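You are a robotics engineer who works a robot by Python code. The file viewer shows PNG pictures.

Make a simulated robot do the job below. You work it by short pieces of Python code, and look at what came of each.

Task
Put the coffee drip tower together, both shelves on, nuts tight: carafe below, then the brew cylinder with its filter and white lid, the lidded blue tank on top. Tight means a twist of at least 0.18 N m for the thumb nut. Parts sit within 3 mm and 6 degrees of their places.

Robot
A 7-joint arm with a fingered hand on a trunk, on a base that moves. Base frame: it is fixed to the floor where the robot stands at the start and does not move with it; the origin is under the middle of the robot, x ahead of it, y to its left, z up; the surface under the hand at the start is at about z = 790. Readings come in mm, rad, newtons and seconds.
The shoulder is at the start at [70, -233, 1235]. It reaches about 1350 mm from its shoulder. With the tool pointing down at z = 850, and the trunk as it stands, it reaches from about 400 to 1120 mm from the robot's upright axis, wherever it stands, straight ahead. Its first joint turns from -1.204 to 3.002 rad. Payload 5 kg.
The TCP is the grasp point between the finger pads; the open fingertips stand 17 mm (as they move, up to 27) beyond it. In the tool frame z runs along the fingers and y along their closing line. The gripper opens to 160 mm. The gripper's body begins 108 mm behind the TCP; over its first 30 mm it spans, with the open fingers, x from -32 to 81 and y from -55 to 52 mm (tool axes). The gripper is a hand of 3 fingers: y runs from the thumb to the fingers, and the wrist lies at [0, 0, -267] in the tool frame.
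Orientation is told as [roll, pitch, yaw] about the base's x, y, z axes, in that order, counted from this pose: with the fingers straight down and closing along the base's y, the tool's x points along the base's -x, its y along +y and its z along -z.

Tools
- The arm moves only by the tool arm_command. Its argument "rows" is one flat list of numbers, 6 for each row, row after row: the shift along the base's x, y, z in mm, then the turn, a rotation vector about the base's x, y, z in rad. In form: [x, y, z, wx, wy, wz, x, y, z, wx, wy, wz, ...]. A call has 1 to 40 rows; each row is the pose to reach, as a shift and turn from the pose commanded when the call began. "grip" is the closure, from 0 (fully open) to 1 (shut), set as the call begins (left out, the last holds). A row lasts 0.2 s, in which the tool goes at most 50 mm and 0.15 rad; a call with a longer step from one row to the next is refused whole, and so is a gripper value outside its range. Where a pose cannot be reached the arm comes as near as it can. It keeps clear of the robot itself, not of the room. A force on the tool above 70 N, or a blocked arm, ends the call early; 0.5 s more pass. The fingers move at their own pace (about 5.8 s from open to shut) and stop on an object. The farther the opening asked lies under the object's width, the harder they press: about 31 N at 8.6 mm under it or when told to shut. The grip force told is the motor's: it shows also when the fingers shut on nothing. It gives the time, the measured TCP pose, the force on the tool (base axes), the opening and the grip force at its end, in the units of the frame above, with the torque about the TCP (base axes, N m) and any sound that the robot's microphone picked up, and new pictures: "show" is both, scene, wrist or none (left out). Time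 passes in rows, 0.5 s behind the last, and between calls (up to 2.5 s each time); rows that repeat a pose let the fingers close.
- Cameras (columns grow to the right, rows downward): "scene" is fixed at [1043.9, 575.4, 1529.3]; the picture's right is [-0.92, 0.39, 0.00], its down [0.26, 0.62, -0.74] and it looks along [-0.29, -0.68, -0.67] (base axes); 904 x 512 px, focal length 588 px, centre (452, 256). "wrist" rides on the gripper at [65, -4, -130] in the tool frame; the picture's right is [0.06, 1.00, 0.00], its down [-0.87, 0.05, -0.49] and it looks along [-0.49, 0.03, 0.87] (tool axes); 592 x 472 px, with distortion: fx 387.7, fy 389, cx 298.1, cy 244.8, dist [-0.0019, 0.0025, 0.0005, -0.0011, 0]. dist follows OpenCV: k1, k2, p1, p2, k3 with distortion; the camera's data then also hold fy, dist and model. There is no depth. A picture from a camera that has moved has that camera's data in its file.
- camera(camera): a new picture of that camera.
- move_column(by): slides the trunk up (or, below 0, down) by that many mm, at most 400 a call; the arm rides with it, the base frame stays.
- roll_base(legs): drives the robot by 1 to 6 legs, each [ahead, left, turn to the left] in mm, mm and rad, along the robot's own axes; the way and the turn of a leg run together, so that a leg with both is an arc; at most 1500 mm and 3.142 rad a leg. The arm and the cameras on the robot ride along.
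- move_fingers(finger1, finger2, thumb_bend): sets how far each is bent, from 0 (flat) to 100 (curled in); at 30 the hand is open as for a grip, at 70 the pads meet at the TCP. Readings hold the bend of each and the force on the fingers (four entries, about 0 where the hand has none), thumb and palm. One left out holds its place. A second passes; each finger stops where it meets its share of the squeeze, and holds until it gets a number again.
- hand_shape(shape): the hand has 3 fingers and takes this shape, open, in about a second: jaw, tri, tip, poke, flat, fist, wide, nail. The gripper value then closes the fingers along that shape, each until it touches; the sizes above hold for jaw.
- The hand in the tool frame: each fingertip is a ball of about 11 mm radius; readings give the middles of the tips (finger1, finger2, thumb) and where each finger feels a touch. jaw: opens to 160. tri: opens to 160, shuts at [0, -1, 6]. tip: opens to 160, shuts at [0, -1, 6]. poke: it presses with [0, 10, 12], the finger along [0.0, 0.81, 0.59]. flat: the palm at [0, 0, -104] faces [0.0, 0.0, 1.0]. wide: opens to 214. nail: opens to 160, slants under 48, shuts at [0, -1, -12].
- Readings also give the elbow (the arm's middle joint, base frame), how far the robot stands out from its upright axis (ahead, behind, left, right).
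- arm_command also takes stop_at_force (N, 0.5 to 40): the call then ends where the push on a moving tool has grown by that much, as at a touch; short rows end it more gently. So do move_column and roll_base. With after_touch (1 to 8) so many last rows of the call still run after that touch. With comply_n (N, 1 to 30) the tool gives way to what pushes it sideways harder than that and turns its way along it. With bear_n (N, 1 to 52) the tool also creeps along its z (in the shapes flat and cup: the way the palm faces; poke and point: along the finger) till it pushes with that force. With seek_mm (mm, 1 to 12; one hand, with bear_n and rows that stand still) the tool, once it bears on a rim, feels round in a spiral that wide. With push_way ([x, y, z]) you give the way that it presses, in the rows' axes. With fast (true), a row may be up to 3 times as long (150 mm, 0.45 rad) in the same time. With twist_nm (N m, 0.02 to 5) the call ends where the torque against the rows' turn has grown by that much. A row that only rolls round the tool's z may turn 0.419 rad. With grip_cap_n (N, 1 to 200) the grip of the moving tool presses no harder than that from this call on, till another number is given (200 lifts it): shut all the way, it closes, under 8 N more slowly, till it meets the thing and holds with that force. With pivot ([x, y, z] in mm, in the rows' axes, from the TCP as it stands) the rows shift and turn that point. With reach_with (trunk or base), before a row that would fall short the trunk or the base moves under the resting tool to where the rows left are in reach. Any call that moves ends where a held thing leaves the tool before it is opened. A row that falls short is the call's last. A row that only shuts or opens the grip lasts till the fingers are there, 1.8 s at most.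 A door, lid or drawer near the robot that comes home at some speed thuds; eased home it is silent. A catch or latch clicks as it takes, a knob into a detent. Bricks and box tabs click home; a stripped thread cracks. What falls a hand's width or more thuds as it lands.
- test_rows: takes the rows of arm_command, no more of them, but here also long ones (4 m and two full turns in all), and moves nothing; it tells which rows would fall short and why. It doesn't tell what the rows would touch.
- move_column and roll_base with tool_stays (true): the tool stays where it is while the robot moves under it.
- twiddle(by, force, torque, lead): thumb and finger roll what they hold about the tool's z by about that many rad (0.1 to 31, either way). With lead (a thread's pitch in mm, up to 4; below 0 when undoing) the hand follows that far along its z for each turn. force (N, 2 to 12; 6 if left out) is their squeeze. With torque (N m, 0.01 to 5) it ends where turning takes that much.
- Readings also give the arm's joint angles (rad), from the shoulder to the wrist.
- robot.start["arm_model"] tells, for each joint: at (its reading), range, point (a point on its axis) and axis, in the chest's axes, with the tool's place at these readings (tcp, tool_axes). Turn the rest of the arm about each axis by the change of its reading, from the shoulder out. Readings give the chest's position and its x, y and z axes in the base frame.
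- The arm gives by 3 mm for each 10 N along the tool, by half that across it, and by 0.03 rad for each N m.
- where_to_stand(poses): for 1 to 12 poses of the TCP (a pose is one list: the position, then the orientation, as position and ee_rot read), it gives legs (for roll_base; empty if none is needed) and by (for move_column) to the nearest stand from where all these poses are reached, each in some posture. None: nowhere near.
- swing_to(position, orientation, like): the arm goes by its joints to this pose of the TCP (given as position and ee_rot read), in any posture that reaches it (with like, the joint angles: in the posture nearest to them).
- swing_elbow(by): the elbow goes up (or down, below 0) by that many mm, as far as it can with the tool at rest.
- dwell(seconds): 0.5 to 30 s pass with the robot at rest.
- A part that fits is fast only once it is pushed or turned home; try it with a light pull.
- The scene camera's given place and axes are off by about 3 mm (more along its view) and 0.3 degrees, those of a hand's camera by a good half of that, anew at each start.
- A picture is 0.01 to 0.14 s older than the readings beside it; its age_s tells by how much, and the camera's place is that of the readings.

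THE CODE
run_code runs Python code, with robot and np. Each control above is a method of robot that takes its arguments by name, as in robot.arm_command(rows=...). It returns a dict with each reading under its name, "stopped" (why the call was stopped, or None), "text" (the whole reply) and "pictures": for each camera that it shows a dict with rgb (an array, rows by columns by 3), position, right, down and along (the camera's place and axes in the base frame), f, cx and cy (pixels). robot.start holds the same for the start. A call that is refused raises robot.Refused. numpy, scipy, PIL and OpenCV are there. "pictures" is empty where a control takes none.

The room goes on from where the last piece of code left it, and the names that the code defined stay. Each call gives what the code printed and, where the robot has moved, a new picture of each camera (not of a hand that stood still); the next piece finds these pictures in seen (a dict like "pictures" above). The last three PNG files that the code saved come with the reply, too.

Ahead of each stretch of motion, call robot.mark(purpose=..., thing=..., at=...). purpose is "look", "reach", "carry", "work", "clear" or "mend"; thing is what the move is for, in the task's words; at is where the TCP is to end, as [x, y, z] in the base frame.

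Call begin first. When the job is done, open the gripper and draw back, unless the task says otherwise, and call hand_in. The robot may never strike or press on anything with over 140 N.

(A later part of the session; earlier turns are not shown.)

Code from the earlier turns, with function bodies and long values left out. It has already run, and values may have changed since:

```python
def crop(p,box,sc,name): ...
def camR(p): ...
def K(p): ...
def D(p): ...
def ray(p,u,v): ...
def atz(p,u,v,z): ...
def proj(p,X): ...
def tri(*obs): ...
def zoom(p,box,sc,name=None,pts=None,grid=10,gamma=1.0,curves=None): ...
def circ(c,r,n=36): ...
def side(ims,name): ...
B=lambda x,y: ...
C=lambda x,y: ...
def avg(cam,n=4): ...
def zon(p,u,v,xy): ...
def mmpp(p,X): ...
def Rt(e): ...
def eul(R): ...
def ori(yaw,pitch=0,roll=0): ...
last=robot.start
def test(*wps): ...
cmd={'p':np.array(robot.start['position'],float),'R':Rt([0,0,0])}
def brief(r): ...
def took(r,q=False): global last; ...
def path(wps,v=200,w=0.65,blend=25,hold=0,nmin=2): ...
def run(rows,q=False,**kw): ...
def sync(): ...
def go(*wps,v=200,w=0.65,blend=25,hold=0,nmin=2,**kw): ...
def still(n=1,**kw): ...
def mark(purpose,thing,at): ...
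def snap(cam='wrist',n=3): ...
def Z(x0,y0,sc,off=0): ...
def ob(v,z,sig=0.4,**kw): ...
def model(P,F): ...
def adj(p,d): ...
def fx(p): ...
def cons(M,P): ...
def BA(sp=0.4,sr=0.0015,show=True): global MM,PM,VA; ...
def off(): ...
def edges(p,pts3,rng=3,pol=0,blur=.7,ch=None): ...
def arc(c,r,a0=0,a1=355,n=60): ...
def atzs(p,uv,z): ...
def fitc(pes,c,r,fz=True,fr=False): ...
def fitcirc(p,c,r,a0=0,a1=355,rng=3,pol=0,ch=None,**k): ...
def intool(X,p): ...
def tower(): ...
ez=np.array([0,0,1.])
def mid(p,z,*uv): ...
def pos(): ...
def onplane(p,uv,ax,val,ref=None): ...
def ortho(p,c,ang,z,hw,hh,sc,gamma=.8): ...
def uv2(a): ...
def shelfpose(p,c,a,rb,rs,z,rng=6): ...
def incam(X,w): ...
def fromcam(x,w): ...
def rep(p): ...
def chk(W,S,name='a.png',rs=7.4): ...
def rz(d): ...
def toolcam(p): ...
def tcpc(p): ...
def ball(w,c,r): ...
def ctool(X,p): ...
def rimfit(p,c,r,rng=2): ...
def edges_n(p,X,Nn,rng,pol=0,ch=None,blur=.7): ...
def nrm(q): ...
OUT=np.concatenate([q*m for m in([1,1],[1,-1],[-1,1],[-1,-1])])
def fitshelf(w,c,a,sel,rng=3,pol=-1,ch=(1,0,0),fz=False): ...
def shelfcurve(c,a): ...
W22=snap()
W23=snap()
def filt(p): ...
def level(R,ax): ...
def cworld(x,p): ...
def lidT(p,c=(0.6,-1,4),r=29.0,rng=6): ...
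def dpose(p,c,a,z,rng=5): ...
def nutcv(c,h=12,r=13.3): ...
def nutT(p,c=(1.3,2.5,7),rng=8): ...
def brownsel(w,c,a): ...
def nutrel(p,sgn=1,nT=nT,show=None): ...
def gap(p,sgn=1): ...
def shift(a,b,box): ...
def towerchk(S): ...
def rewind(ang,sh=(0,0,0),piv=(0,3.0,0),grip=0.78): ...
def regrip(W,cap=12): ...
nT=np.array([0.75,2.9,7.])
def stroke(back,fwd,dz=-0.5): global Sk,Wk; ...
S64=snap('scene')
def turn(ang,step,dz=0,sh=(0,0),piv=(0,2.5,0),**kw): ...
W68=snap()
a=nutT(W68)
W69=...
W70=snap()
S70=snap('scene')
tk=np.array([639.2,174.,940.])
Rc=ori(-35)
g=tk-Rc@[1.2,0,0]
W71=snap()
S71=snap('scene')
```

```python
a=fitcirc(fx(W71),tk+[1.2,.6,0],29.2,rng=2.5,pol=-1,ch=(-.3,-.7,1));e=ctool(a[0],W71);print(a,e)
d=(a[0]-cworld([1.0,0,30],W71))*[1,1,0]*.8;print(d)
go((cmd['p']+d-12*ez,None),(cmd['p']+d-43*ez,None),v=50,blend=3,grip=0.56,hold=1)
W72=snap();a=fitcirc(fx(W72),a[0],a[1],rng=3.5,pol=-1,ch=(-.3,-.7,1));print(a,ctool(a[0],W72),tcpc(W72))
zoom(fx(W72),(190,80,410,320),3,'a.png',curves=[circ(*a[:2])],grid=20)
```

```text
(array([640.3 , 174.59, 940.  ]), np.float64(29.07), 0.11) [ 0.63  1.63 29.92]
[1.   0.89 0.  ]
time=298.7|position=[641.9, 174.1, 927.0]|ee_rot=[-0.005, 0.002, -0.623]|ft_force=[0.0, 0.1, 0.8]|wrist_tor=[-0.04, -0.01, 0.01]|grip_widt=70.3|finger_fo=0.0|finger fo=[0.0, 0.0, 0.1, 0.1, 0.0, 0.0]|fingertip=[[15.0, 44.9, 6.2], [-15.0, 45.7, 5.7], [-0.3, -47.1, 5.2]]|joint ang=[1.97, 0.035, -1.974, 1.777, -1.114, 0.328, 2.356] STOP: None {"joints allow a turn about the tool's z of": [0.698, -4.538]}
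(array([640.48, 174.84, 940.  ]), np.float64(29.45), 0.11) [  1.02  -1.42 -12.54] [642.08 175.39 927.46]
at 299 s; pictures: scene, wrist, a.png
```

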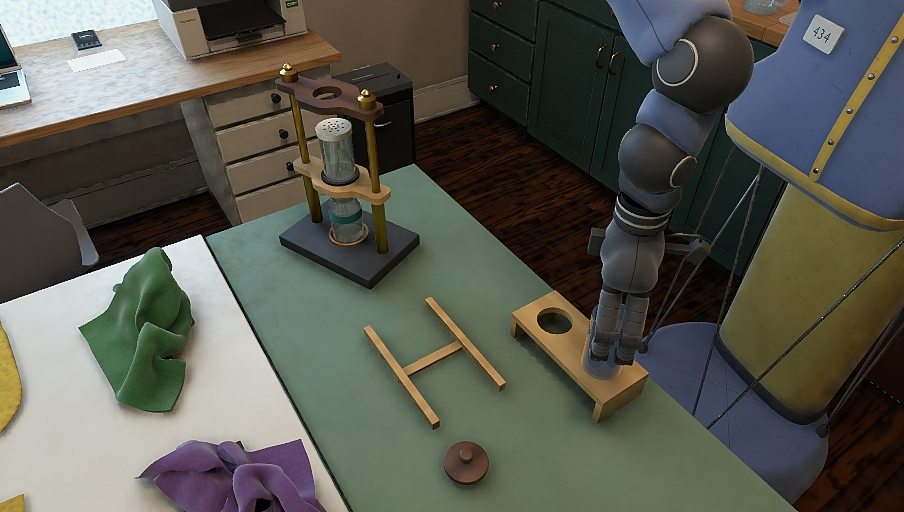

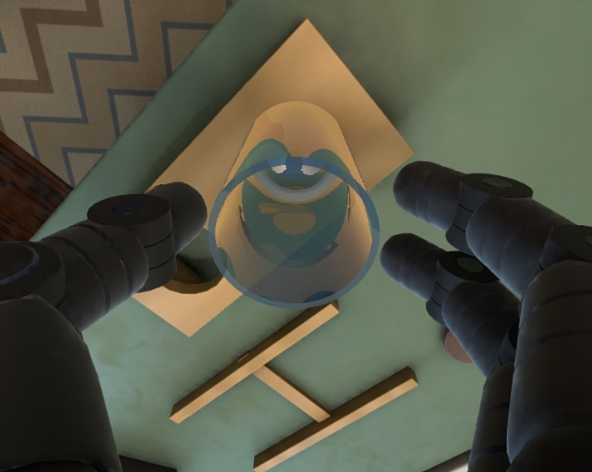

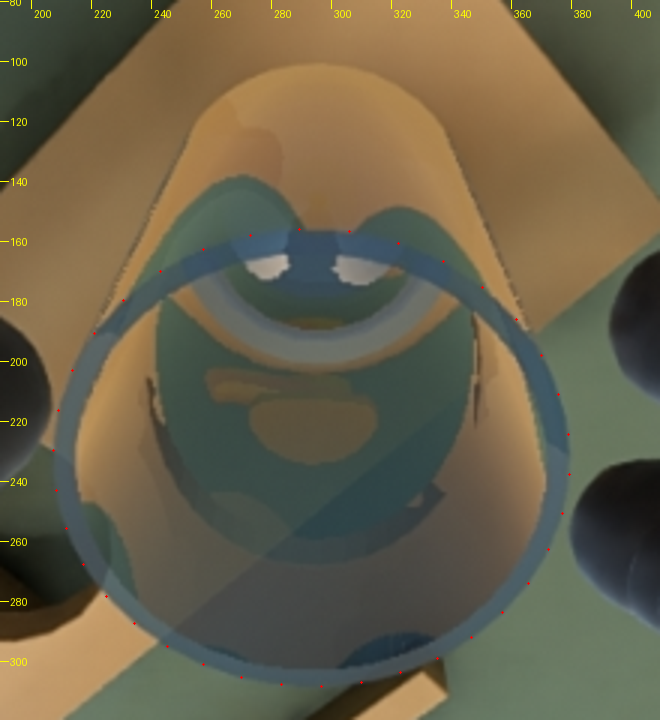

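```python
still(1,grip=1,grip_cap_n=9)
W73=snap()
mark('carry','blue tank',(891.5,-279,1188))
go((cmd['p']+[0,0,85],None),v=50)
W74=snap();S74=snap('scene')
side([zoom(W73,(190,80,410,320),2.2,grid=20),zoom(W74,(190,80,410,320),2.2,grid=20),zoom(S74,(575,270,655,390),5.5,gamma=.8)],'a.png')
```

```text
time=301.0|position=[642.3, 174.2, 927.5]|ee_rot=[-0.003, 0.002, -0.623]|ft_force=[-0.1, -0.2, 0.5]|wrist_tor=[0.01, 0.01, -0.03]|grip_widt=48.9|finger_fo=9.0|finger fo=[4.5, 4.1, 0.1, 0.0, 8.0, 0.0]|fingertip=[[14.8, 33.5, 5.6], [-15.2, 32.0, 7.5], [0.3, -38.6, 5.3]]|joint ang=[1.972, 0.035, -1.974, 1.777, -1.114, 0.328, 2.356] STOP: None {'mean force': [0.28, 0.22, 0.2], 'touch': [[12.7, 25.6, 6.2], [-11.0, 26.0, 7.0], [0.7, -29.7, 5.6]], "joints allow a turn about the tool's z of": [0.698, -4.538]}
time=303.5|position=[642.7, 173.3, 1010.5]|ee_rot=[-0.002, 0.001, -0.622]|ft_force=[0.1, -0.3, -1.4]|wrist_tor=[-0.01, -0.02, 0.0]|grip_widt=48.6|finger_fo=9.1|finger fo=[4.1, 3.9, 0.1, 0.0, 8.2, 0.1]|fingertip=[[14.8, 33.5, 5.6], [-15.2, 32.0, 7.5], [0.0, -39.9, 5.3]]|joint ang=[2.073, 0.058, -1.918, 1.778, -1.157, 0.436, 2.344] STOP: None {'touch': [[13.3, 24.7, 6.3], [-10.4, 24.2, 6.3], [0.8, -29.6, 4.6]], "joints allow a turn about the tool's z of": [0.698, -4.712]}
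at 304 s; pictures: scene, wrist, a.png
```

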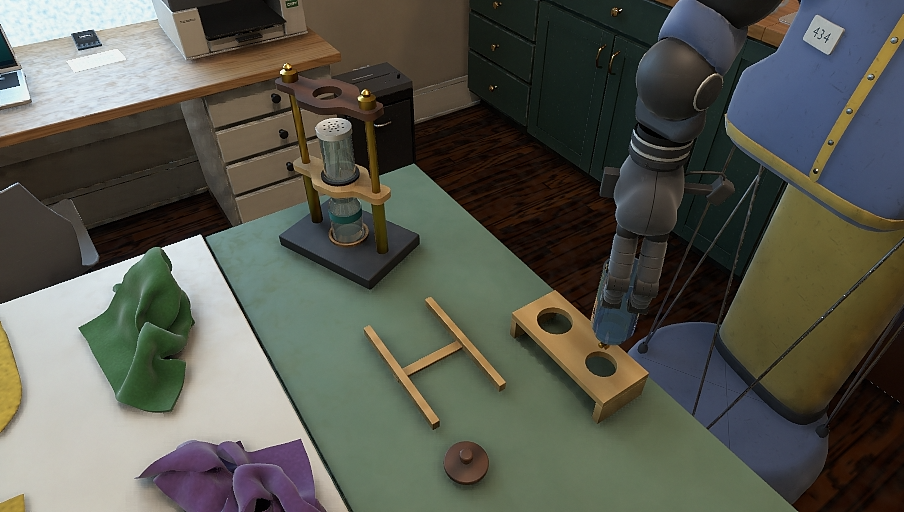

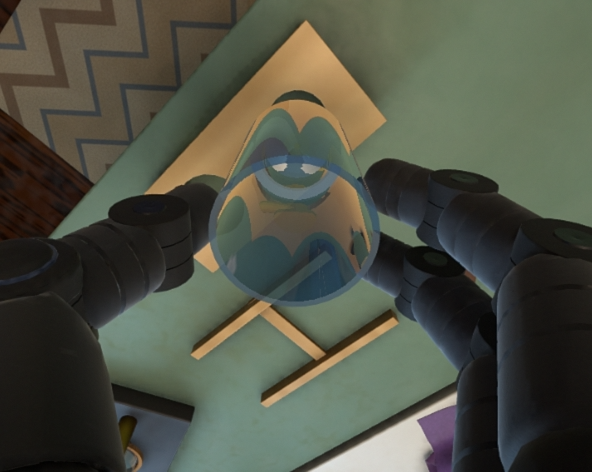

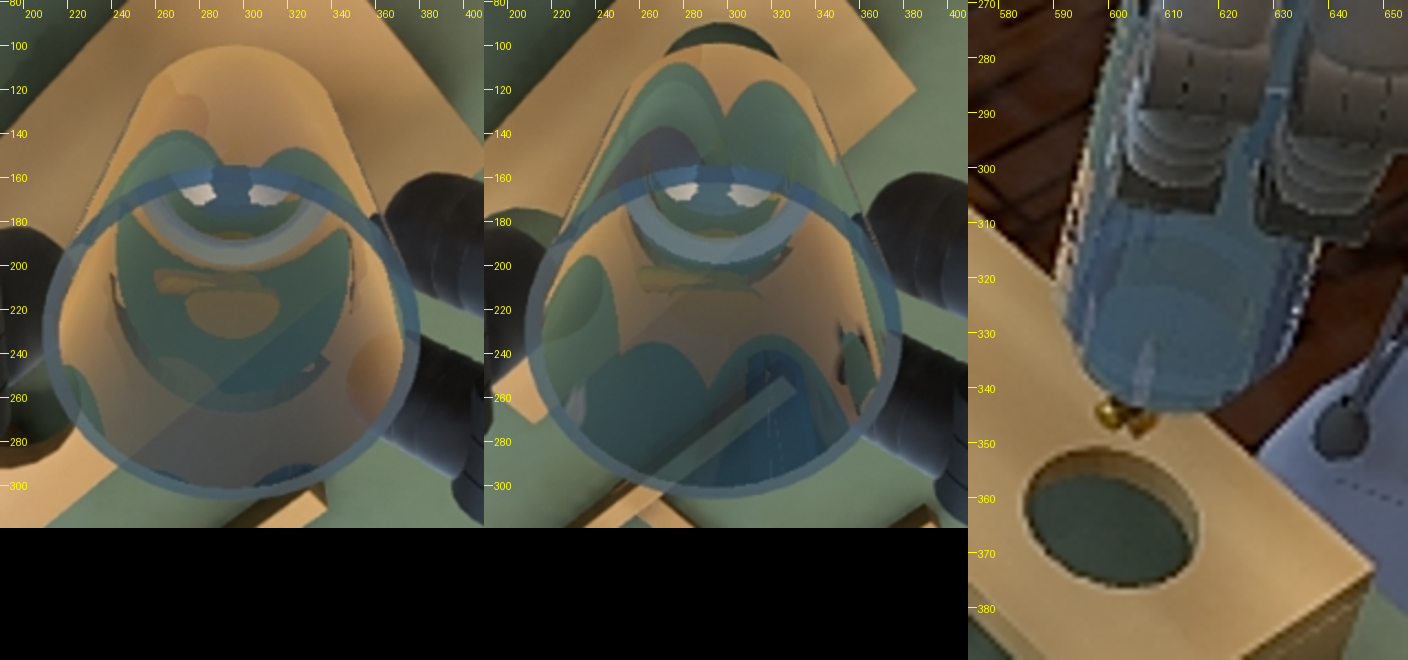

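```python
def tankT(p):
    t=toolcam(p);a=fitcirc(t,(1.5,-1.2,-13.5),29.2,rng=3.5,pol=-1,ch=(-.3,-.7,1));return a
print(tankT(W72),tankT(W73),tankT(W74))
# shoulder centre: plumb under the rim while it stood in the rack, plus the shift seen since
b72=ctool(np.r_[cworld(tankT(W72)[0],W72)[:2],841.1],W72);bT=b72+[1.0,0.3,0];print(b72)
US=np.array([891.8,-279.,1100.8]);Rc=cmd['R'].copy();tg=(US-Rc@bT)*[1,1,0]
wps=[((700,100,1150),Rc),((900,-130,1265),Rc),(tg+1262*ez,Rc),(tg+1226*ez,Rc)]
t=test(*wps);print(t)
if t.startswith('every'):
    go(*wps,v=150,blend=14,hold=2)
    W75=snap();S75=snap('scene');print(tcpc(W75),tankT(W75))
    w=fx(W75);sl=brownsel(w,US,PM['yaw']);sh=fitshelf(w,US,PM['yaw'],sl,pol=-1,ch=(1,-.9,0));print(sh,sl.sum(),cworld(bT,W75))
    side([zoom(w,(190,10,410,310),2.8,grid=20,gamma=.7,curves=[shelfcurve(*sh[:2]),circ(cworld(bT,W75),29)]),zoom(fx(S75),(285,20,375,125),8,gamma=.7,curves=[circ(sh[0],22.7),circ(cworld(bT,W75),29)])],'a.png')
```

```text
(array([  1.51,  -1.41, -13.5 ]), np.float64(29.23), 0.15) (array([  2.1 ,  -0.96, -13.5 ]), np.float64(29.13), 0.19) (array([  2.22,  -1.27, -13.5 ]), np.float64(29.02), 0.22)
[ 1.17 -1.02 86.36]
every row is in reach
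fingertips at the last pose, as now bent (base frame): [[900.0, -243.0, 1221.0], [924.0, -261.0, 1221.0], [870.0, -312.0, 1223.0]]
time=309.7|position=[893.2, -280.5, 1226.0]|ee_rot=[-0.003, 0.0, -0.622]|ft_force=[-1.3, 0.1, -1.4]|wrist_tor=[-0.01, 0.01, -0.01]|grip_widt=48.4|finger_fo=9.1|finger fo=[4.2, 3.8, 0.1, 0.0, 8.2, 0.1]|fingertip=[[14.8, 33.5, 5.6], [-15.2, 32.0, 7.5], [0.0, -39.9, 5.3]]|joint ang=[2.349, 0.328, -2.475, 1.244, -1.299, 0.873, 1.311] STOP: None {'mean force': [-0.19, 0.22, -1.75], 'touch': [[12.5, 25.6, 6.7], [-11.2, 24.3, 7.4], [1.5, -29.3, 4.8]], "joints allow a turn about the tool's z of": [1.745, -4.363]}
[ 893.9  -279.45 1227.52] (array([  2.21,  -1.3 , -13.5 ]), np.float64(29.1), 0.19)
(array([ 893.45, -278.17, 1100.3 ]), np.float64(-56.61733124222026), np.float64(0.1126751263276583)) 259 [ 891.64 -278.94 1141.15]
at 310 s; pictures: scene, wrist, a.png
```

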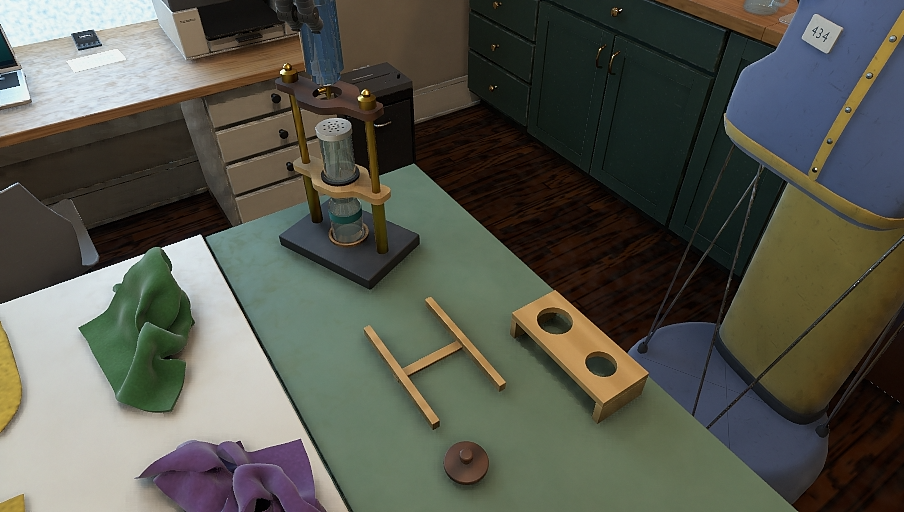

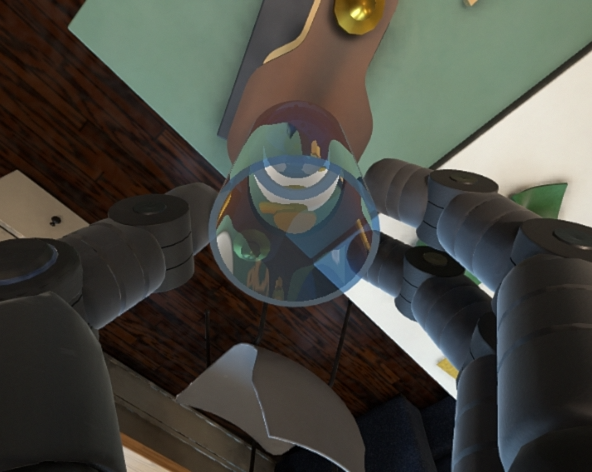

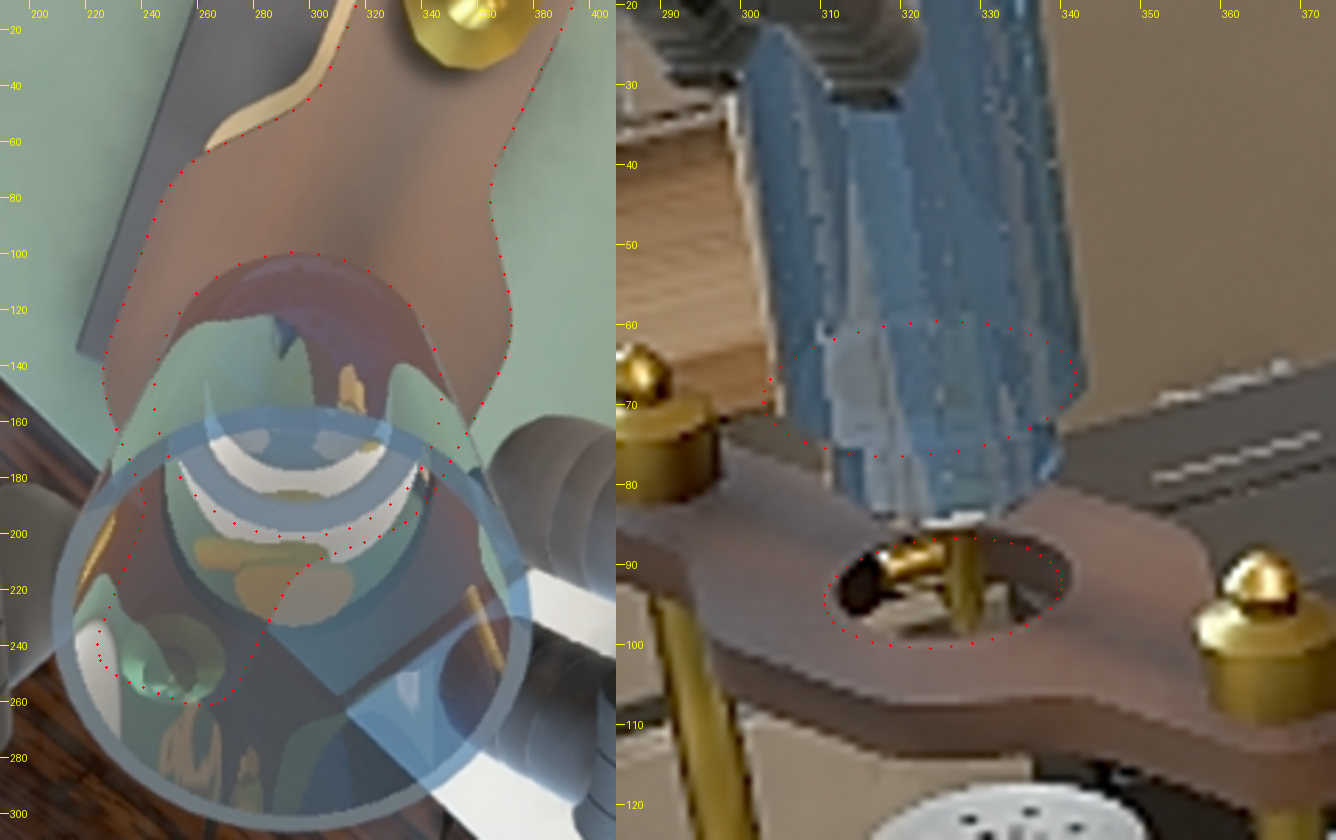

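```python
p=cmd['p']+[1.4,0.6,0]
go((p-18*ez,None),(p-45*ez,None),v=14,blend=1,stop_at_force=3.5)
def tankrep():
    W=snap();S=snap('scene');print(tcpc(W),tankT(W))
    w=fx(W);sl=brownsel(w,US,PM['yaw'])&(OUT[:,0]<0);sh=fitshelf(w,US,PM['yaw'],sl,pol=-1,ch=(1,-.9,0));print(sh,sl.sum(),sh[0]-cworld(bT,W))
    side([zoom(w,(190,10,410,310),2.2,grid=20,gamma=.7,curves=[shelfcurve(*sh[:2]),circ(cworld(bT,W),29)]),zoom(fx(S),(285,50,375,140),7,gamma=.7)],'a.png');return W,S
W76,S76=tankrep()
```

```text
time=313.9|position=[896.3, -279.8, 1187.7]|ee_rot=[-0.005, 0.001, -0.625]|ft_force=[0.0, 1.1, -0.3]|wrist_tor=[-0.01, -0.01, 0.04]|grip_widt=48.4|finger_fo=9.2|finger fo=[4.4, 3.9, 0.0, 0.0, 8.1, 0.1]|fingertip=[[14.8, 33.5, 5.6], [-15.2, 32.0, 7.5], [0.0, -39.9, 5.3]]|joint ang=[2.307, 0.358, -2.438, 1.283, -1.271, 0.808, 1.358] STOP: stopped in row 18: the force on the tool changed by as much as was asked; the commanded pose now lies on the row's line, as far along as the tool got {'touch': [[12.3, 24.9, 6.4], [-11.5, 23.7, 7.2], [0.0, -30.2, 4.9]], "joints allow a turn about the tool's z of": [1.571, -4.363], 'stopped in row 18': "the force on the tool changed by as much as was asked; the commanded pose now lies on the row's line, as far along as the tool got"}
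[ 895.63 -279.39 1187.1 ] (array([  2.1 ,  -1.27, -13.5 ]), np.float64(29.12), 0.12)
(array([ 892.1 , -279.31, 1099.83]), np.float64(-56.478672331143), np.float64(0.09484165458277263)) 172 [-1.19 -0.33 -0.91]
at 314 s; pictures: scene, wrist, a.png
```

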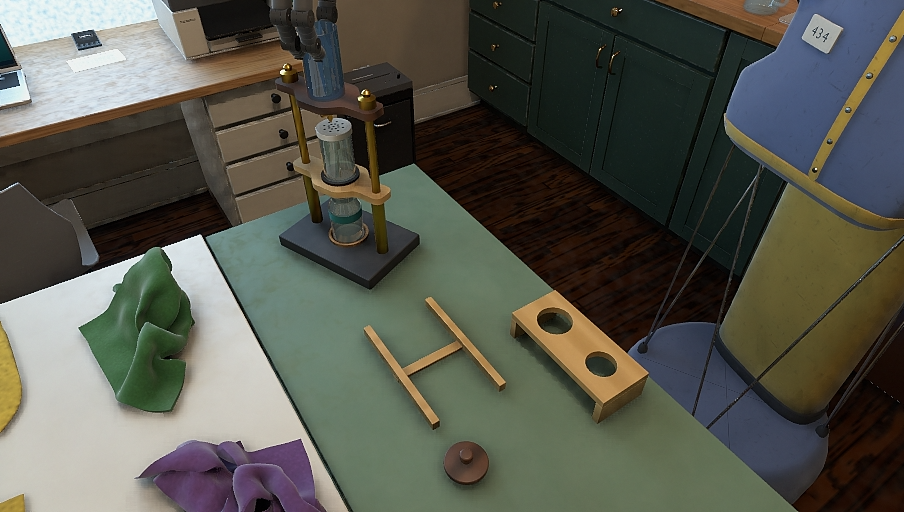

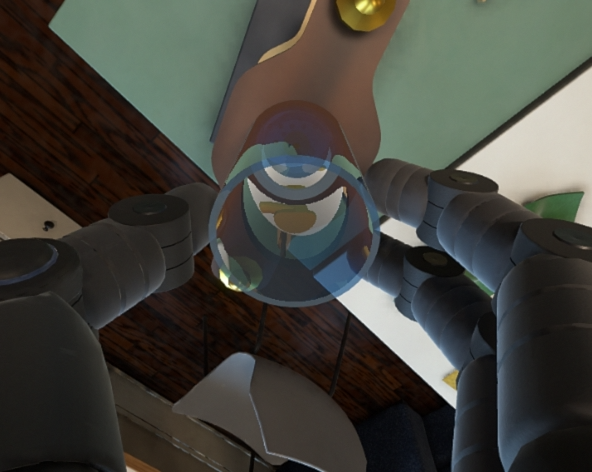

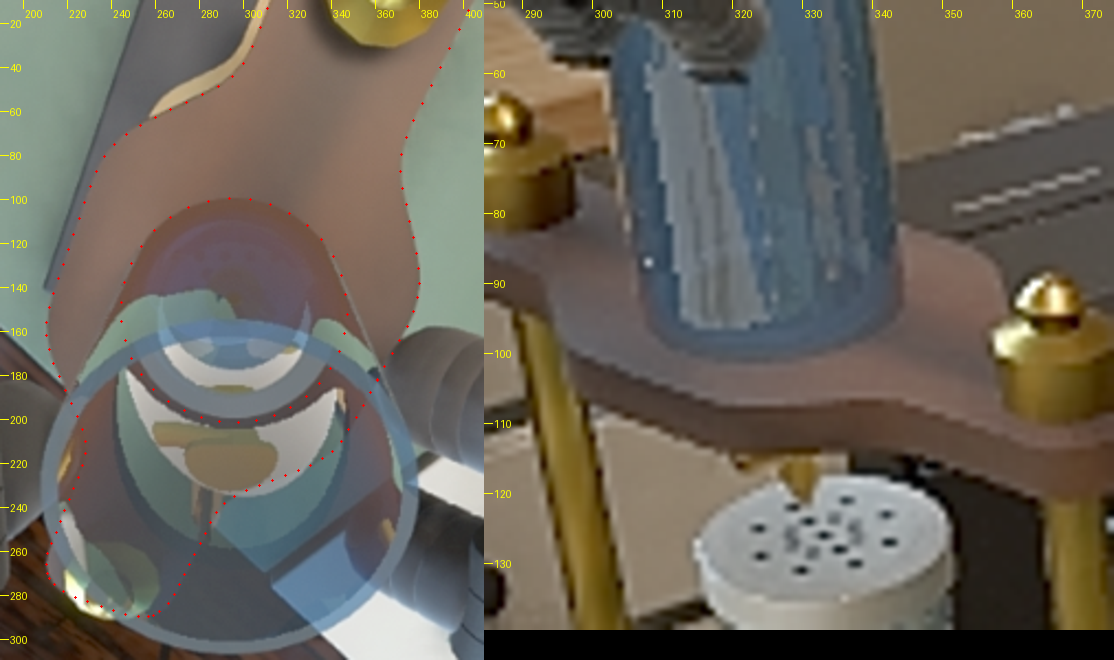

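```python
z=Z(180,60,3)
kb,e=tri((fx(W22),*z(425,795)),(VA['S0'],465.7,453.5));print(kb,e)
w=fx(W22)
for zz in(800,803,806): print(fitcirc(w,(kb[0],kb[1],zz),30,-130,60,rng=4,pol=-1,ch=(1,-1,0)),fitcirc(VA['S0'],(kb[0],kb[1],zz),30,160,340,rng=3,pol=-1,ch=(1,-1,0)))
print((461-388)/3*mmpp(w,kb))
zoom(fx(W23),(280,280,385,372),7,'a.png',gamma=.6,curves=[circ(kb,8),circ((kb[0],kb[1],803),30),circ((kb[0],kb[1],795),30)])
```

```text
[871.68 217.03 818.9 ] [0.9, 0.9]
(array([872.58, 216.13, 800.  ]), np.float64(29.77), 0.12) (array([871.38, 218.43, 800.  ]), np.float64(29.56), 0.08)
(array([870.38, 217.2 , 803.  ]), np.float64(29.39), 0.12) (array([872.08, 219.9 , 803.  ]), np.float64(29.43), 0.09)
(array([868.19, 218.27, 806.  ]), np.float64(29.0), 0.11) (array([872.78, 221.36, 806.  ]), np.float64(29.31), 0.05)
17.37134131215575
at 314 s; pictures: a.png
```

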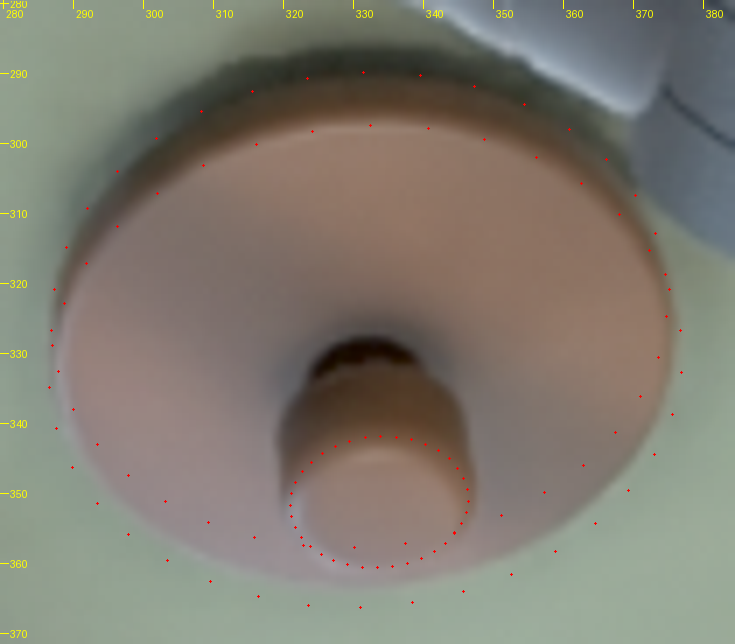

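```python
mark('clear','blue tank',pos()+55*ez)
still(3,grip=0.56,q=True)
cmd['p']=(pos()+tcpc(W76))/2
go((cmd['p']+[-1,0,42],None),v=90,q=True)
W77=snap();S77=snap('scene')
kb=np.array([871.6,217.,819.3]);Rc=ori(-35);g=kb-Rc@[0.8,4.3,0]
mark('reach','tank lid',g+3*ez)
wps=[(cmd['p']+[0,15,18],Rc),((888,-130,1245),Rc),(g+[0,-15,150],Rc),(g+28*ez,Rc)];print(test(*wps))
go(*wps,v=200,blend=16,hold=2,grip=0.82)
W78=snap();S78=snap('scene');print(tcpc(W78))
def blT(p,c,r=29.5,rng=8):
    t=toolcam(p);a=fitcirc(t,c,r,rng=rng,pol=-1,ch=(1,-.6,0));return a
c=ctool((kb[0],kb[1],801),W78);a=blT(W78,c);print(c,a)
side([zoom(toolcam(W78),(220,110,400,280),4,grid=20,gamma=.7,curves=[circ(*a[:2]),circ(a[0]-[0,0,18],8.2)]),zoom(S78,(270,0,390,140),5,gamma=.7,grid=20)],'a.png')
```

```text
every row is in reach
fingertips at the last pose, as now bent (base frame): [[883.0, 258.0, 838.0], [908.0, 241.0, 838.0], [842.0, 172.0, 840.0]]
time=322.2|position=[872.1, 214.8, 847.3]|ee_rot=[0.0, 0.0, -0.607]|ft_force=[-0.5, -0.3, 0.1]|wrist_tor=[-0.01, 0.01, -0.02]|grip_widt=29.9|finger_fo=0.0|finger fo=[0.0, 0.0, 0.0, 0.0, 0.1, 0.0]|fingertip=[[15.2, 24.8, 5.3], [-15.6, 25.2, 6.1], [0.6, -25.7, 4.7]]|joint ang=[1.798, -0.19, -2.187, 1.04, -1.091, 0.522, 1.895] STOP: None {'mean force': [-0.1, 0.26, 0.16], "joints allow a turn about the tool's z of": [1.222, -5.236]}
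[872.74 213.58 846.73]
[ 2.99  2.11 45.73] (array([ 3.14,  2.33, 45.73]), np.float64(30.18), 0.28)
at 322 s; pictures: scene, wrist, a.png
```

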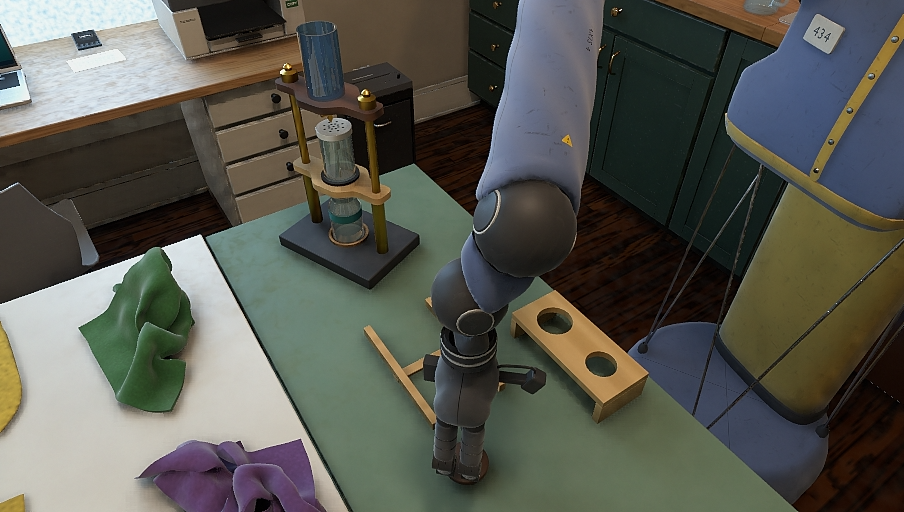

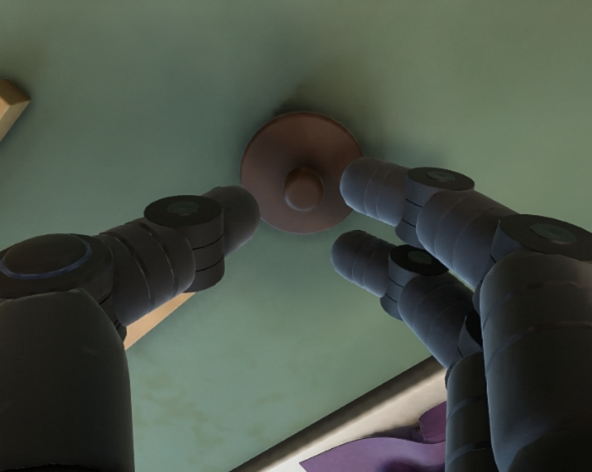

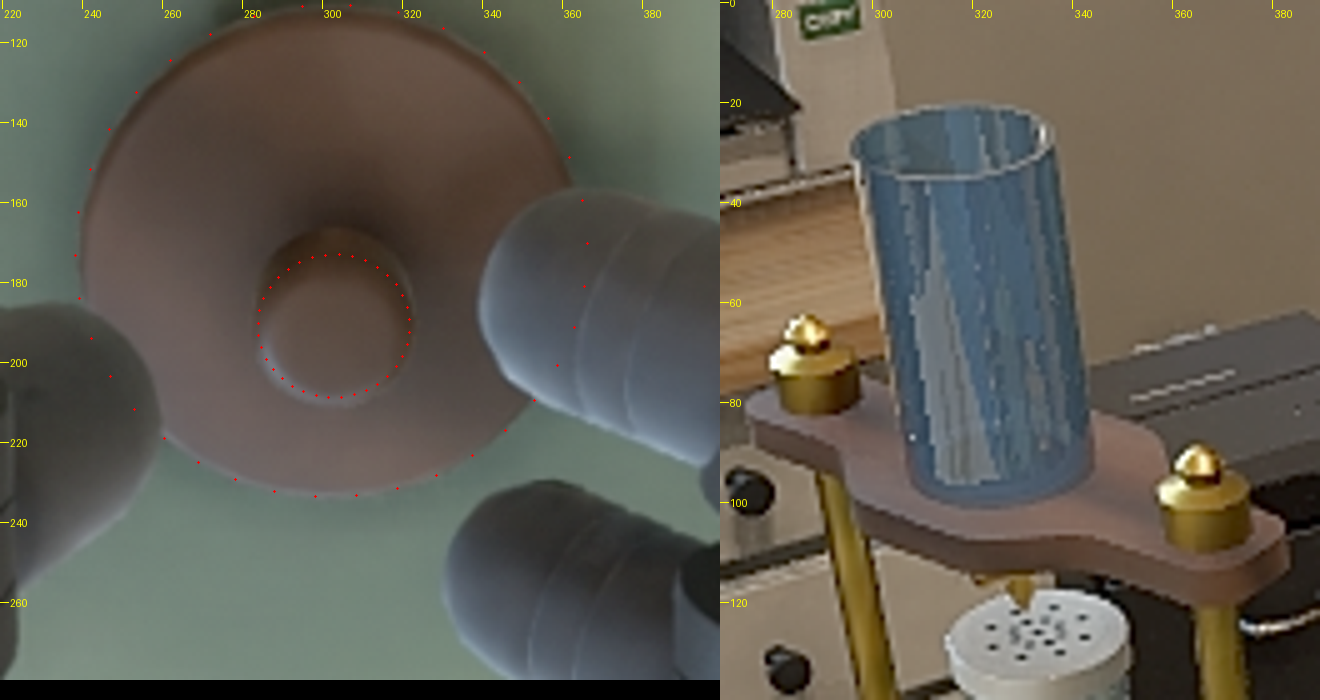

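```python
d=cmd['R']@[1.2,-1.6,0]
go((cmd['p']+d-9*ez,None),(cmd['p']+d-24*ez,None),v=22,blend=2,hold=1,stop_at_force=3,grip=0.85)
W79=snap();print(tcpc(W79))
def blT(p,c,rng=5):
    t=toolcam(p);c=np.array(c,float)
    for rg in(rng,1.5):
        e=np.concatenate([edges(t,arc(c,29.5,a0,a1,25),rg,-1,ch=(1,-.9,0)) for a0,a1 in((160,235),(-75,-55))]+[edges(t,arc(c,29.5,-45,15,25),rg,-1,ch=(0,.3,1))])
        c,r,er=fitc([(t,e)],c,29.5)
    return c,r,er
a=blT(W79,(0.7,4.2,tcpc(W79)[2]-801));print(a)
zoom(toolcam(W79),(220,110,400,280),4,'a.png',grid=20,gamma=.6,curves=[circ(*a[:2]),circ(a[0]-[0,0,18],8.2)])
```

```text
time=324.2|position=[869.4, 213.3, 823.4]|ee_rot=[0.0, 0.0, -0.607]|ft_force=[0.2, 0.0, 0.5]|wrist_tor=[0.03, -0.02, 0.01]|grip_widt=23.7|finger_fo=0.1|finger fo=[0.2, 0.1, 0.0, 0.0, 0.1, 0.0]|fingertip=[[15.3, 23.5, 6.5], [-14.8, 22.4, 6.9], [0.5, -24.0, 5.3]]|joint ang=[1.768, -0.187, -2.187, 1.045, -1.08, 0.492, 1.899] STOP: None {"joints allow a turn about the tool's z of": [1.222, -5.236]}
[868.61 213.03 823.93]
(array([-0.08,  4.58, 22.93]), np.float64(29.29), 0.34)
at 324 s; pictures: scene, wrist, a.png
```

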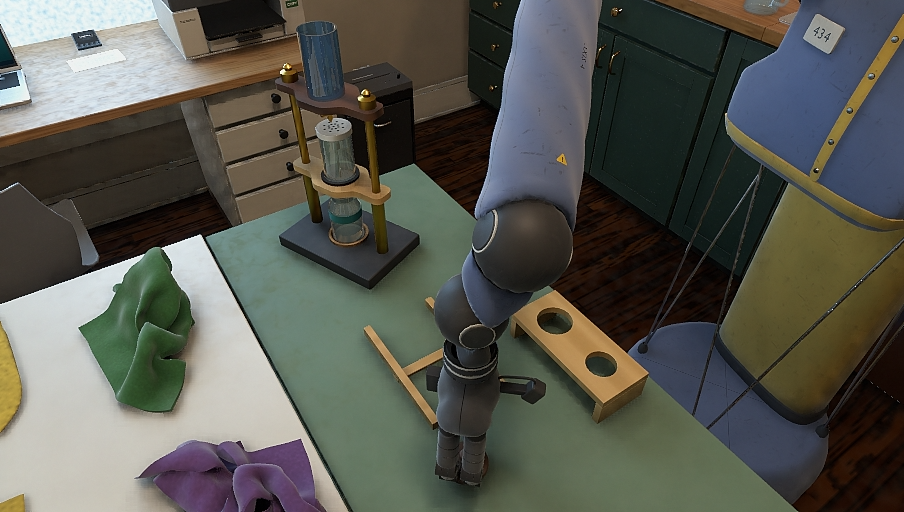

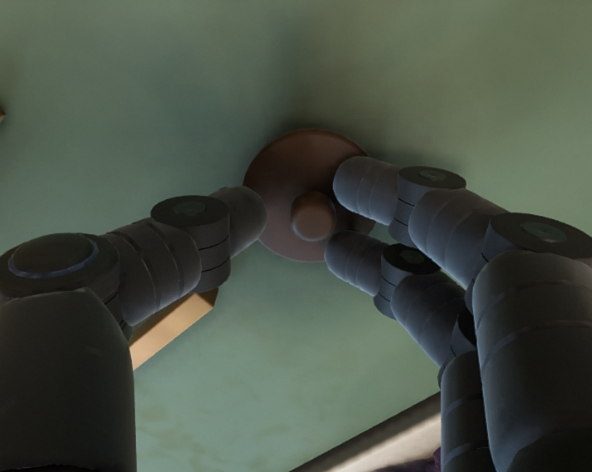

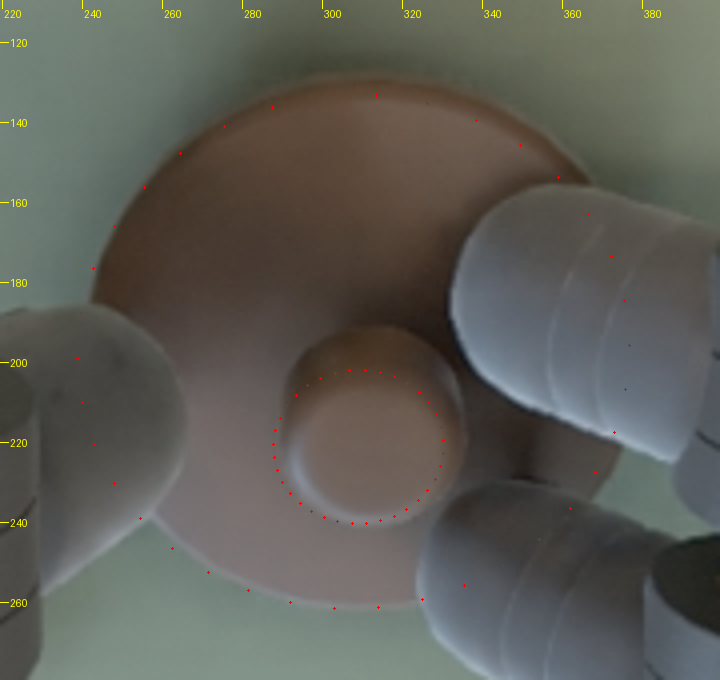

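```python
run([list(cmd['R']@[-0.4,1.2,1.2])+[0,0,0]]*6,grip=1,grip_cap_n=5)
W80=snap();print(tcpc(W80))
if last['finger forces'][4]>2:
    mark('carry','tank lid',(894,-281,1228))
    go((cmd['p']+30*ez,None),(cmd['p']+[0,-20,100],None),v=100,blend=8)
    W81=snap()
    side([zoom(W80,(220,110,400,280),3.5,grid=20,gamma=.6),zoom(W81,(220,110,400,280),3.5,grid=20,gamma=.6)],'a.png')
```

```text
time=325.6|position=[869.9, 213.4, 823.0]|ee_rot=[0.002, 0.0, -0.609]|ft_force=[-0.2, -0.1, 2.8]|wrist_tor=[0.01, 0.04, -0.07]|grip_widt=6.4|finger_fo=5.1|finger fo=[4.5, 1.7, 0.1, 0.0, 6.2, 0.0]|fingertip=[[15.1, 13.1, 7.0], [-15.0, 12.1, 5.8], [0.9, -16.9, 4.9]]|joint ang=[1.766, -0.187, -2.187, 1.04, -1.08, 0.494, 1.897] STOP: None {'mean force': [0.47, 0.54, 3.69], 'touch': [[10.2, 7.9, 10.5], [-6.6, 6.7, 6.6], [-0.1, -11.8, 9.9]], "joints allow a turn about the tool's z of": [1.222, -5.236]}
[869.41 213.4  822.72]
time=327.7|position=[868.3, 192.3, 921.5]|ee_rot=[0.001, -0.001, -0.608]|ft_force=[0.4, 0.0, -0.5]|wrist_tor=[0.04, 0.04, -0.04]|grip_widt=6.4|finger_fo=5.4|finger fo=[3.4, 1.9, 0.0, 0.0, 5.1, 0.0]|fingertip=[[15.1, 13.1, 7.0], [-15.0, 12.1, 5.8], [0.9, -16.9, 4.9]]|joint ang=[1.894, -0.134, -2.145, 1.122, -1.136, 0.557, 1.892] STOP: None {'touch': [[8.5, 8.7, 7.7], [-7.5, 6.9, 5.7], [0.1, -8.6, 6.1]], "joints allow a turn about the tool's z of": [1.222, -5.236]}
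at 328 s; pictures: scene, wrist, a.png
```

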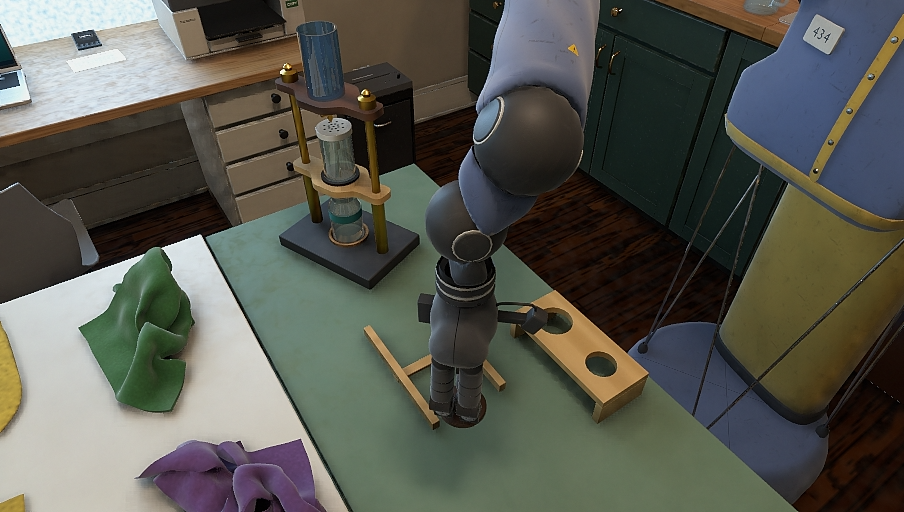

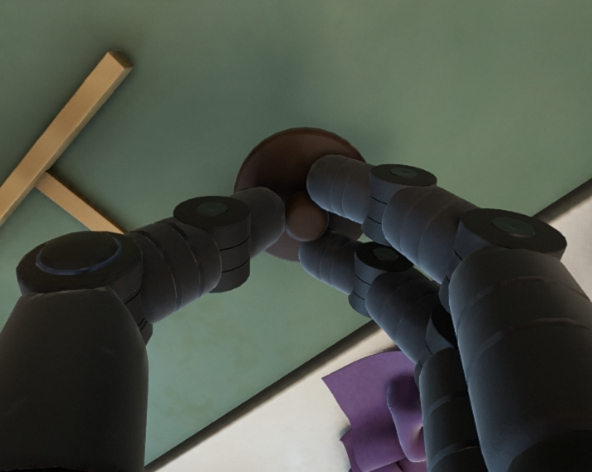

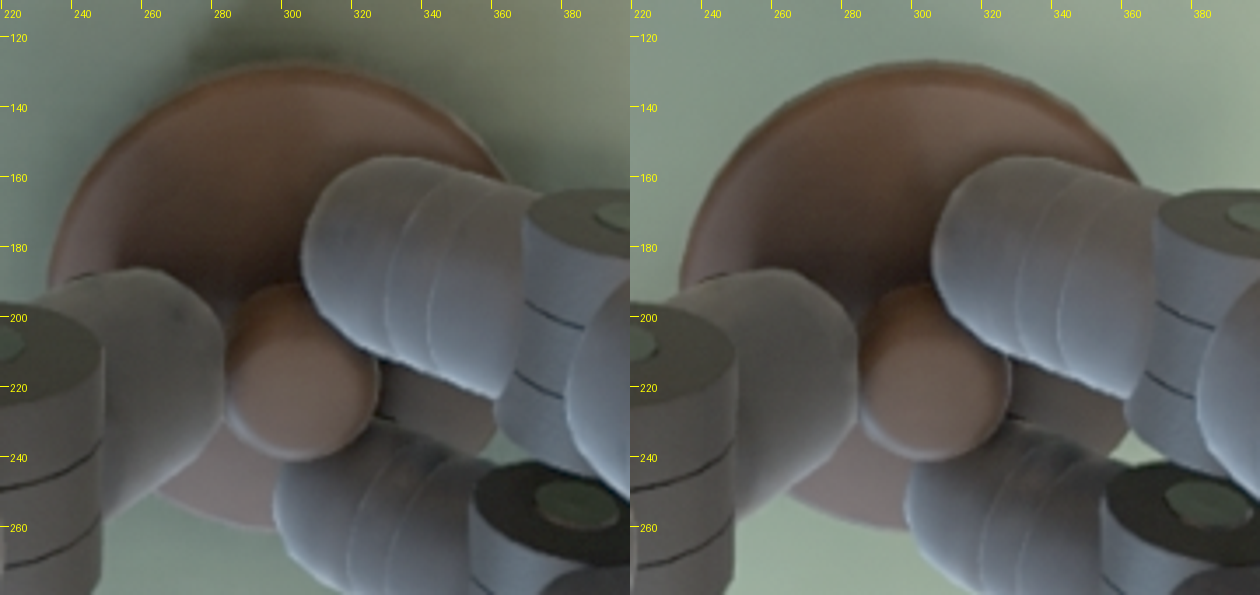

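```python
w=fx(W77);rm=fitcirc(w,cworld(tankT(W76)[0],W76),29.15,rng=4,pol=-1,ch=(-.3,-.7,1));sl=brownsel(w,US,PM['yaw'])&(OUT[:,0]<0);sh=fitshelf(w,US,PM['yaw'],sl,pol=-1,ch=(1,-.9,0));print(rm,sh)
lT=np.array([0.3,2.0,28.]);Rc=cmd['R'].copy();tg=(rm[0]-Rc@lT)*[1,1,0]
wps=[((885,-120,1268),Rc),(tg+1272*ez,Rc),(tg+1245*ez,Rc)];t=test(*wps);print(t)
if t.startswith('every'):
    go(*wps,v=160,blend=13,hold=2)
    W82=snap();S82=snap('scene');print(tcpc(W82),cworld(lT,W82))
    w=fx(W82);sl=brownsel(w,US,PM['yaw'])&(OUT[:,0]<-10);sh2=fitshelf(w,US,PM['yaw'],sl,pol=-1,ch=(1,-.9,0));print(sh2)
    side([zoom(w,(220,80,400,280),3.8,grid=20,gamma=.7,curves=[circ(rm[0],29.15),circ(cworld(lT,W82),29.6)]),zoom(fx(S82),(285,0,350,70),10,gamma=.7)],'a.png')
```

```text
(array([ 894.5 , -278.44, 1200.6 ]), np.float64(29.09), 0.11) (array([ 893.11, -278.67, 1099.63]), np.float64(-56.72414944522522), np.float64(0.0987580501428835))
every row is in reach
fingertips at the last pose, as now bent (base frame): [[889.0, -260.0, 1238.0], [913.0, -278.0, 1239.0], [885.0, -292.0, 1240.0]]
time=333.7|position=[892.0, -279.4, 1244.8]|ee_rot=[0.003, -0.003, -0.608]|ft_force=[0.2, 0.0, 0.0]|wrist_tor=[0.0, -0.01, 0.02]|grip_widt=6.4|finger_fo=4.7|finger fo=[3.3, 1.8, 0.0, 0.0, 5.1, 0.0]|fingertip=[[15.1, 13.1, 7.0], [-15.0, 12.1, 5.8], [0.9, -16.9, 4.9]]|joint ang=[2.374, 0.312, -2.499, 1.236, -1.292, 0.906, 1.29] STOP: None {'mean force': [0.29, 0.08, -0.38], 'touch': [[9.0, 8.1, 7.0], [-7.0, 7.6, 5.8], [-0.1, -7.5, 6.3]], "joints allow a turn about the tool's z of": [1.745, -4.363]}
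[ 891.58 -279.05 1245.68] [ 892.52 -277.15 1217.69]
(array([ 892.79, -278.21, 1097.76]), np.float64(-56.60991505459318), np.float64(0.10967661298977771))
at 334 s; pictures: scene, wrist, a.png
```

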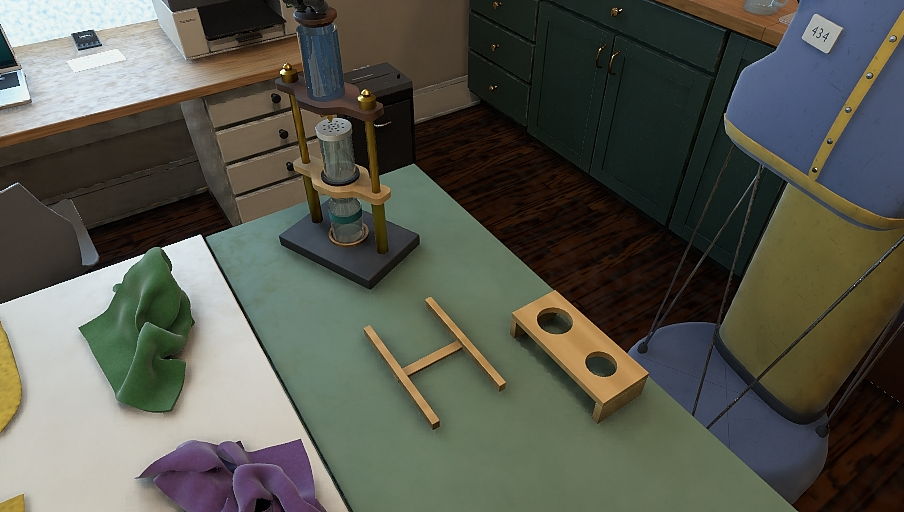

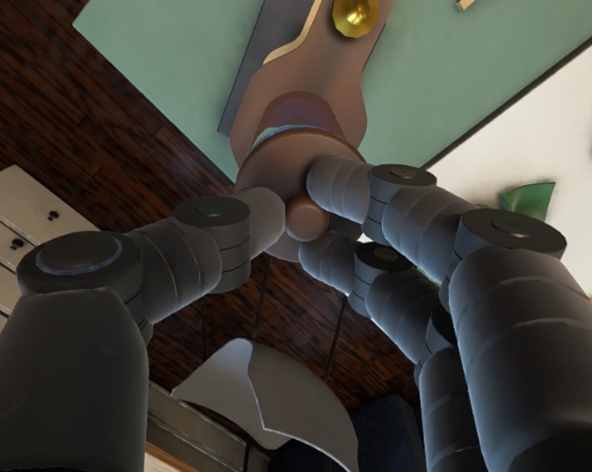

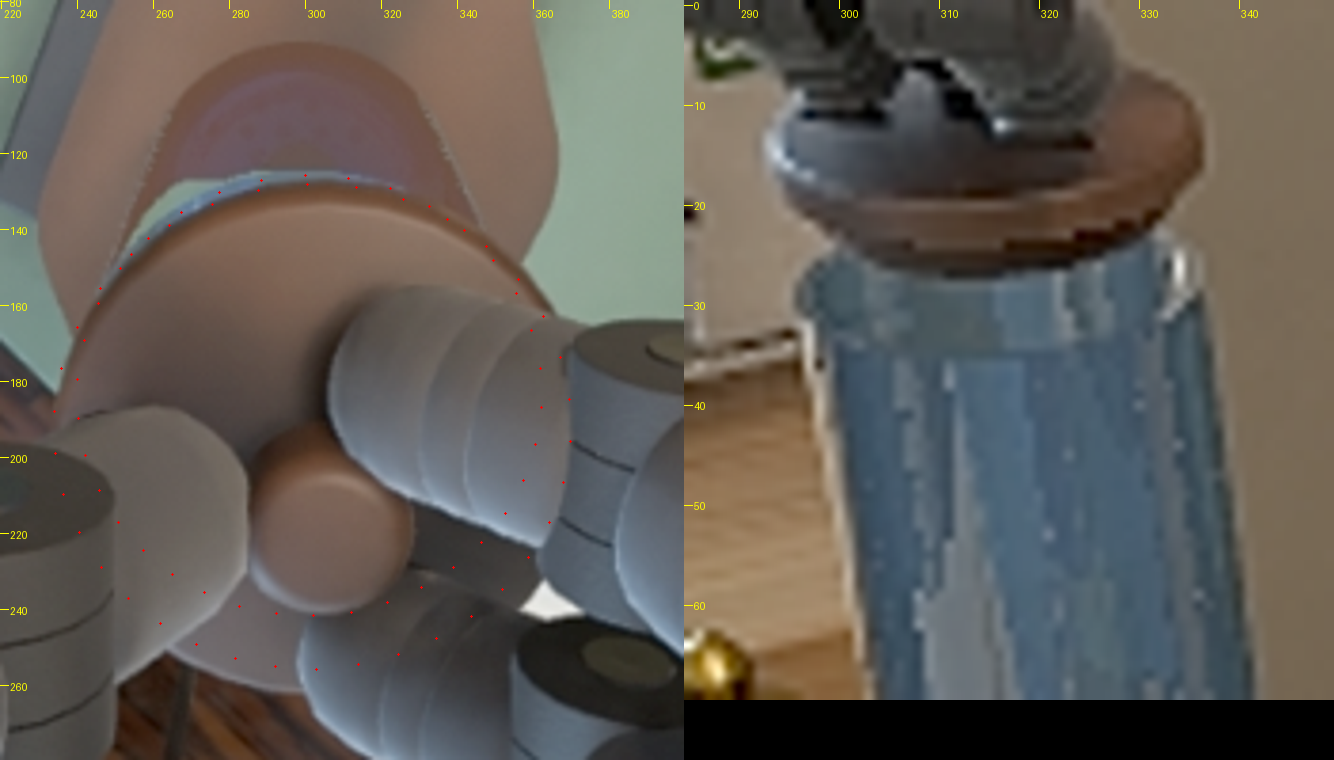

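```python
p=cmd['p']+[0.9,-1.0,0]
go((p-3*ez,None),(p-21*ez,None),v=10,blend=.7,stop_at_force=3.5)
W83=snap();S83=snap('scene');print(tcpc(W83),cworld(lT,W83))
side([zoom(fx(W83),(220,80,400,280),3,grid=20,gamma=.7),zoom(fx(S83),(285,0,350,60),10,gamma=.7)],'a.png')
```

```text
time=336.6|position=[893.5, -280.3, 1227.8]|ee_rot=[0.001, -0.003, -0.608]|ft_force=[0.0, -0.4, -0.2]|wrist_tor=[0.02, 0.01, -0.01]|grip_widt=6.0|finger_fo=5.1|finger fo=[3.6, 1.6, 0.0, 0.0, 5.1, 0.0]|fingertip=[[15.1, 13.1, 7.0], [-15.0, 12.1, 5.8], [0.9, -16.9, 4.9]]|joint ang=[2.356, 0.328, -2.484, 1.25, -1.281, 0.878, 1.307] STOP: stopped in row 12: the force on the tool changed by as much as was asked; the commanded pose now lies on the row's line, as far along as the tool got {'touch': [[8.6, 7.7, 7.5], [-6.3, 7.8, 6.1], [1.2, -7.8, 6.7]], "joints allow a turn about the tool's z of": [1.745, -4.363], 'stopped in row 12': "the force on the tool changed by as much as was asked; the commanded pose now lies on the row's line, as far along as the tool got"}
[ 894.14 -279.98 1228.34] [ 895.09 -278.12 1200.35]
at 337 s; pictures: scene, wrist, a.png
```

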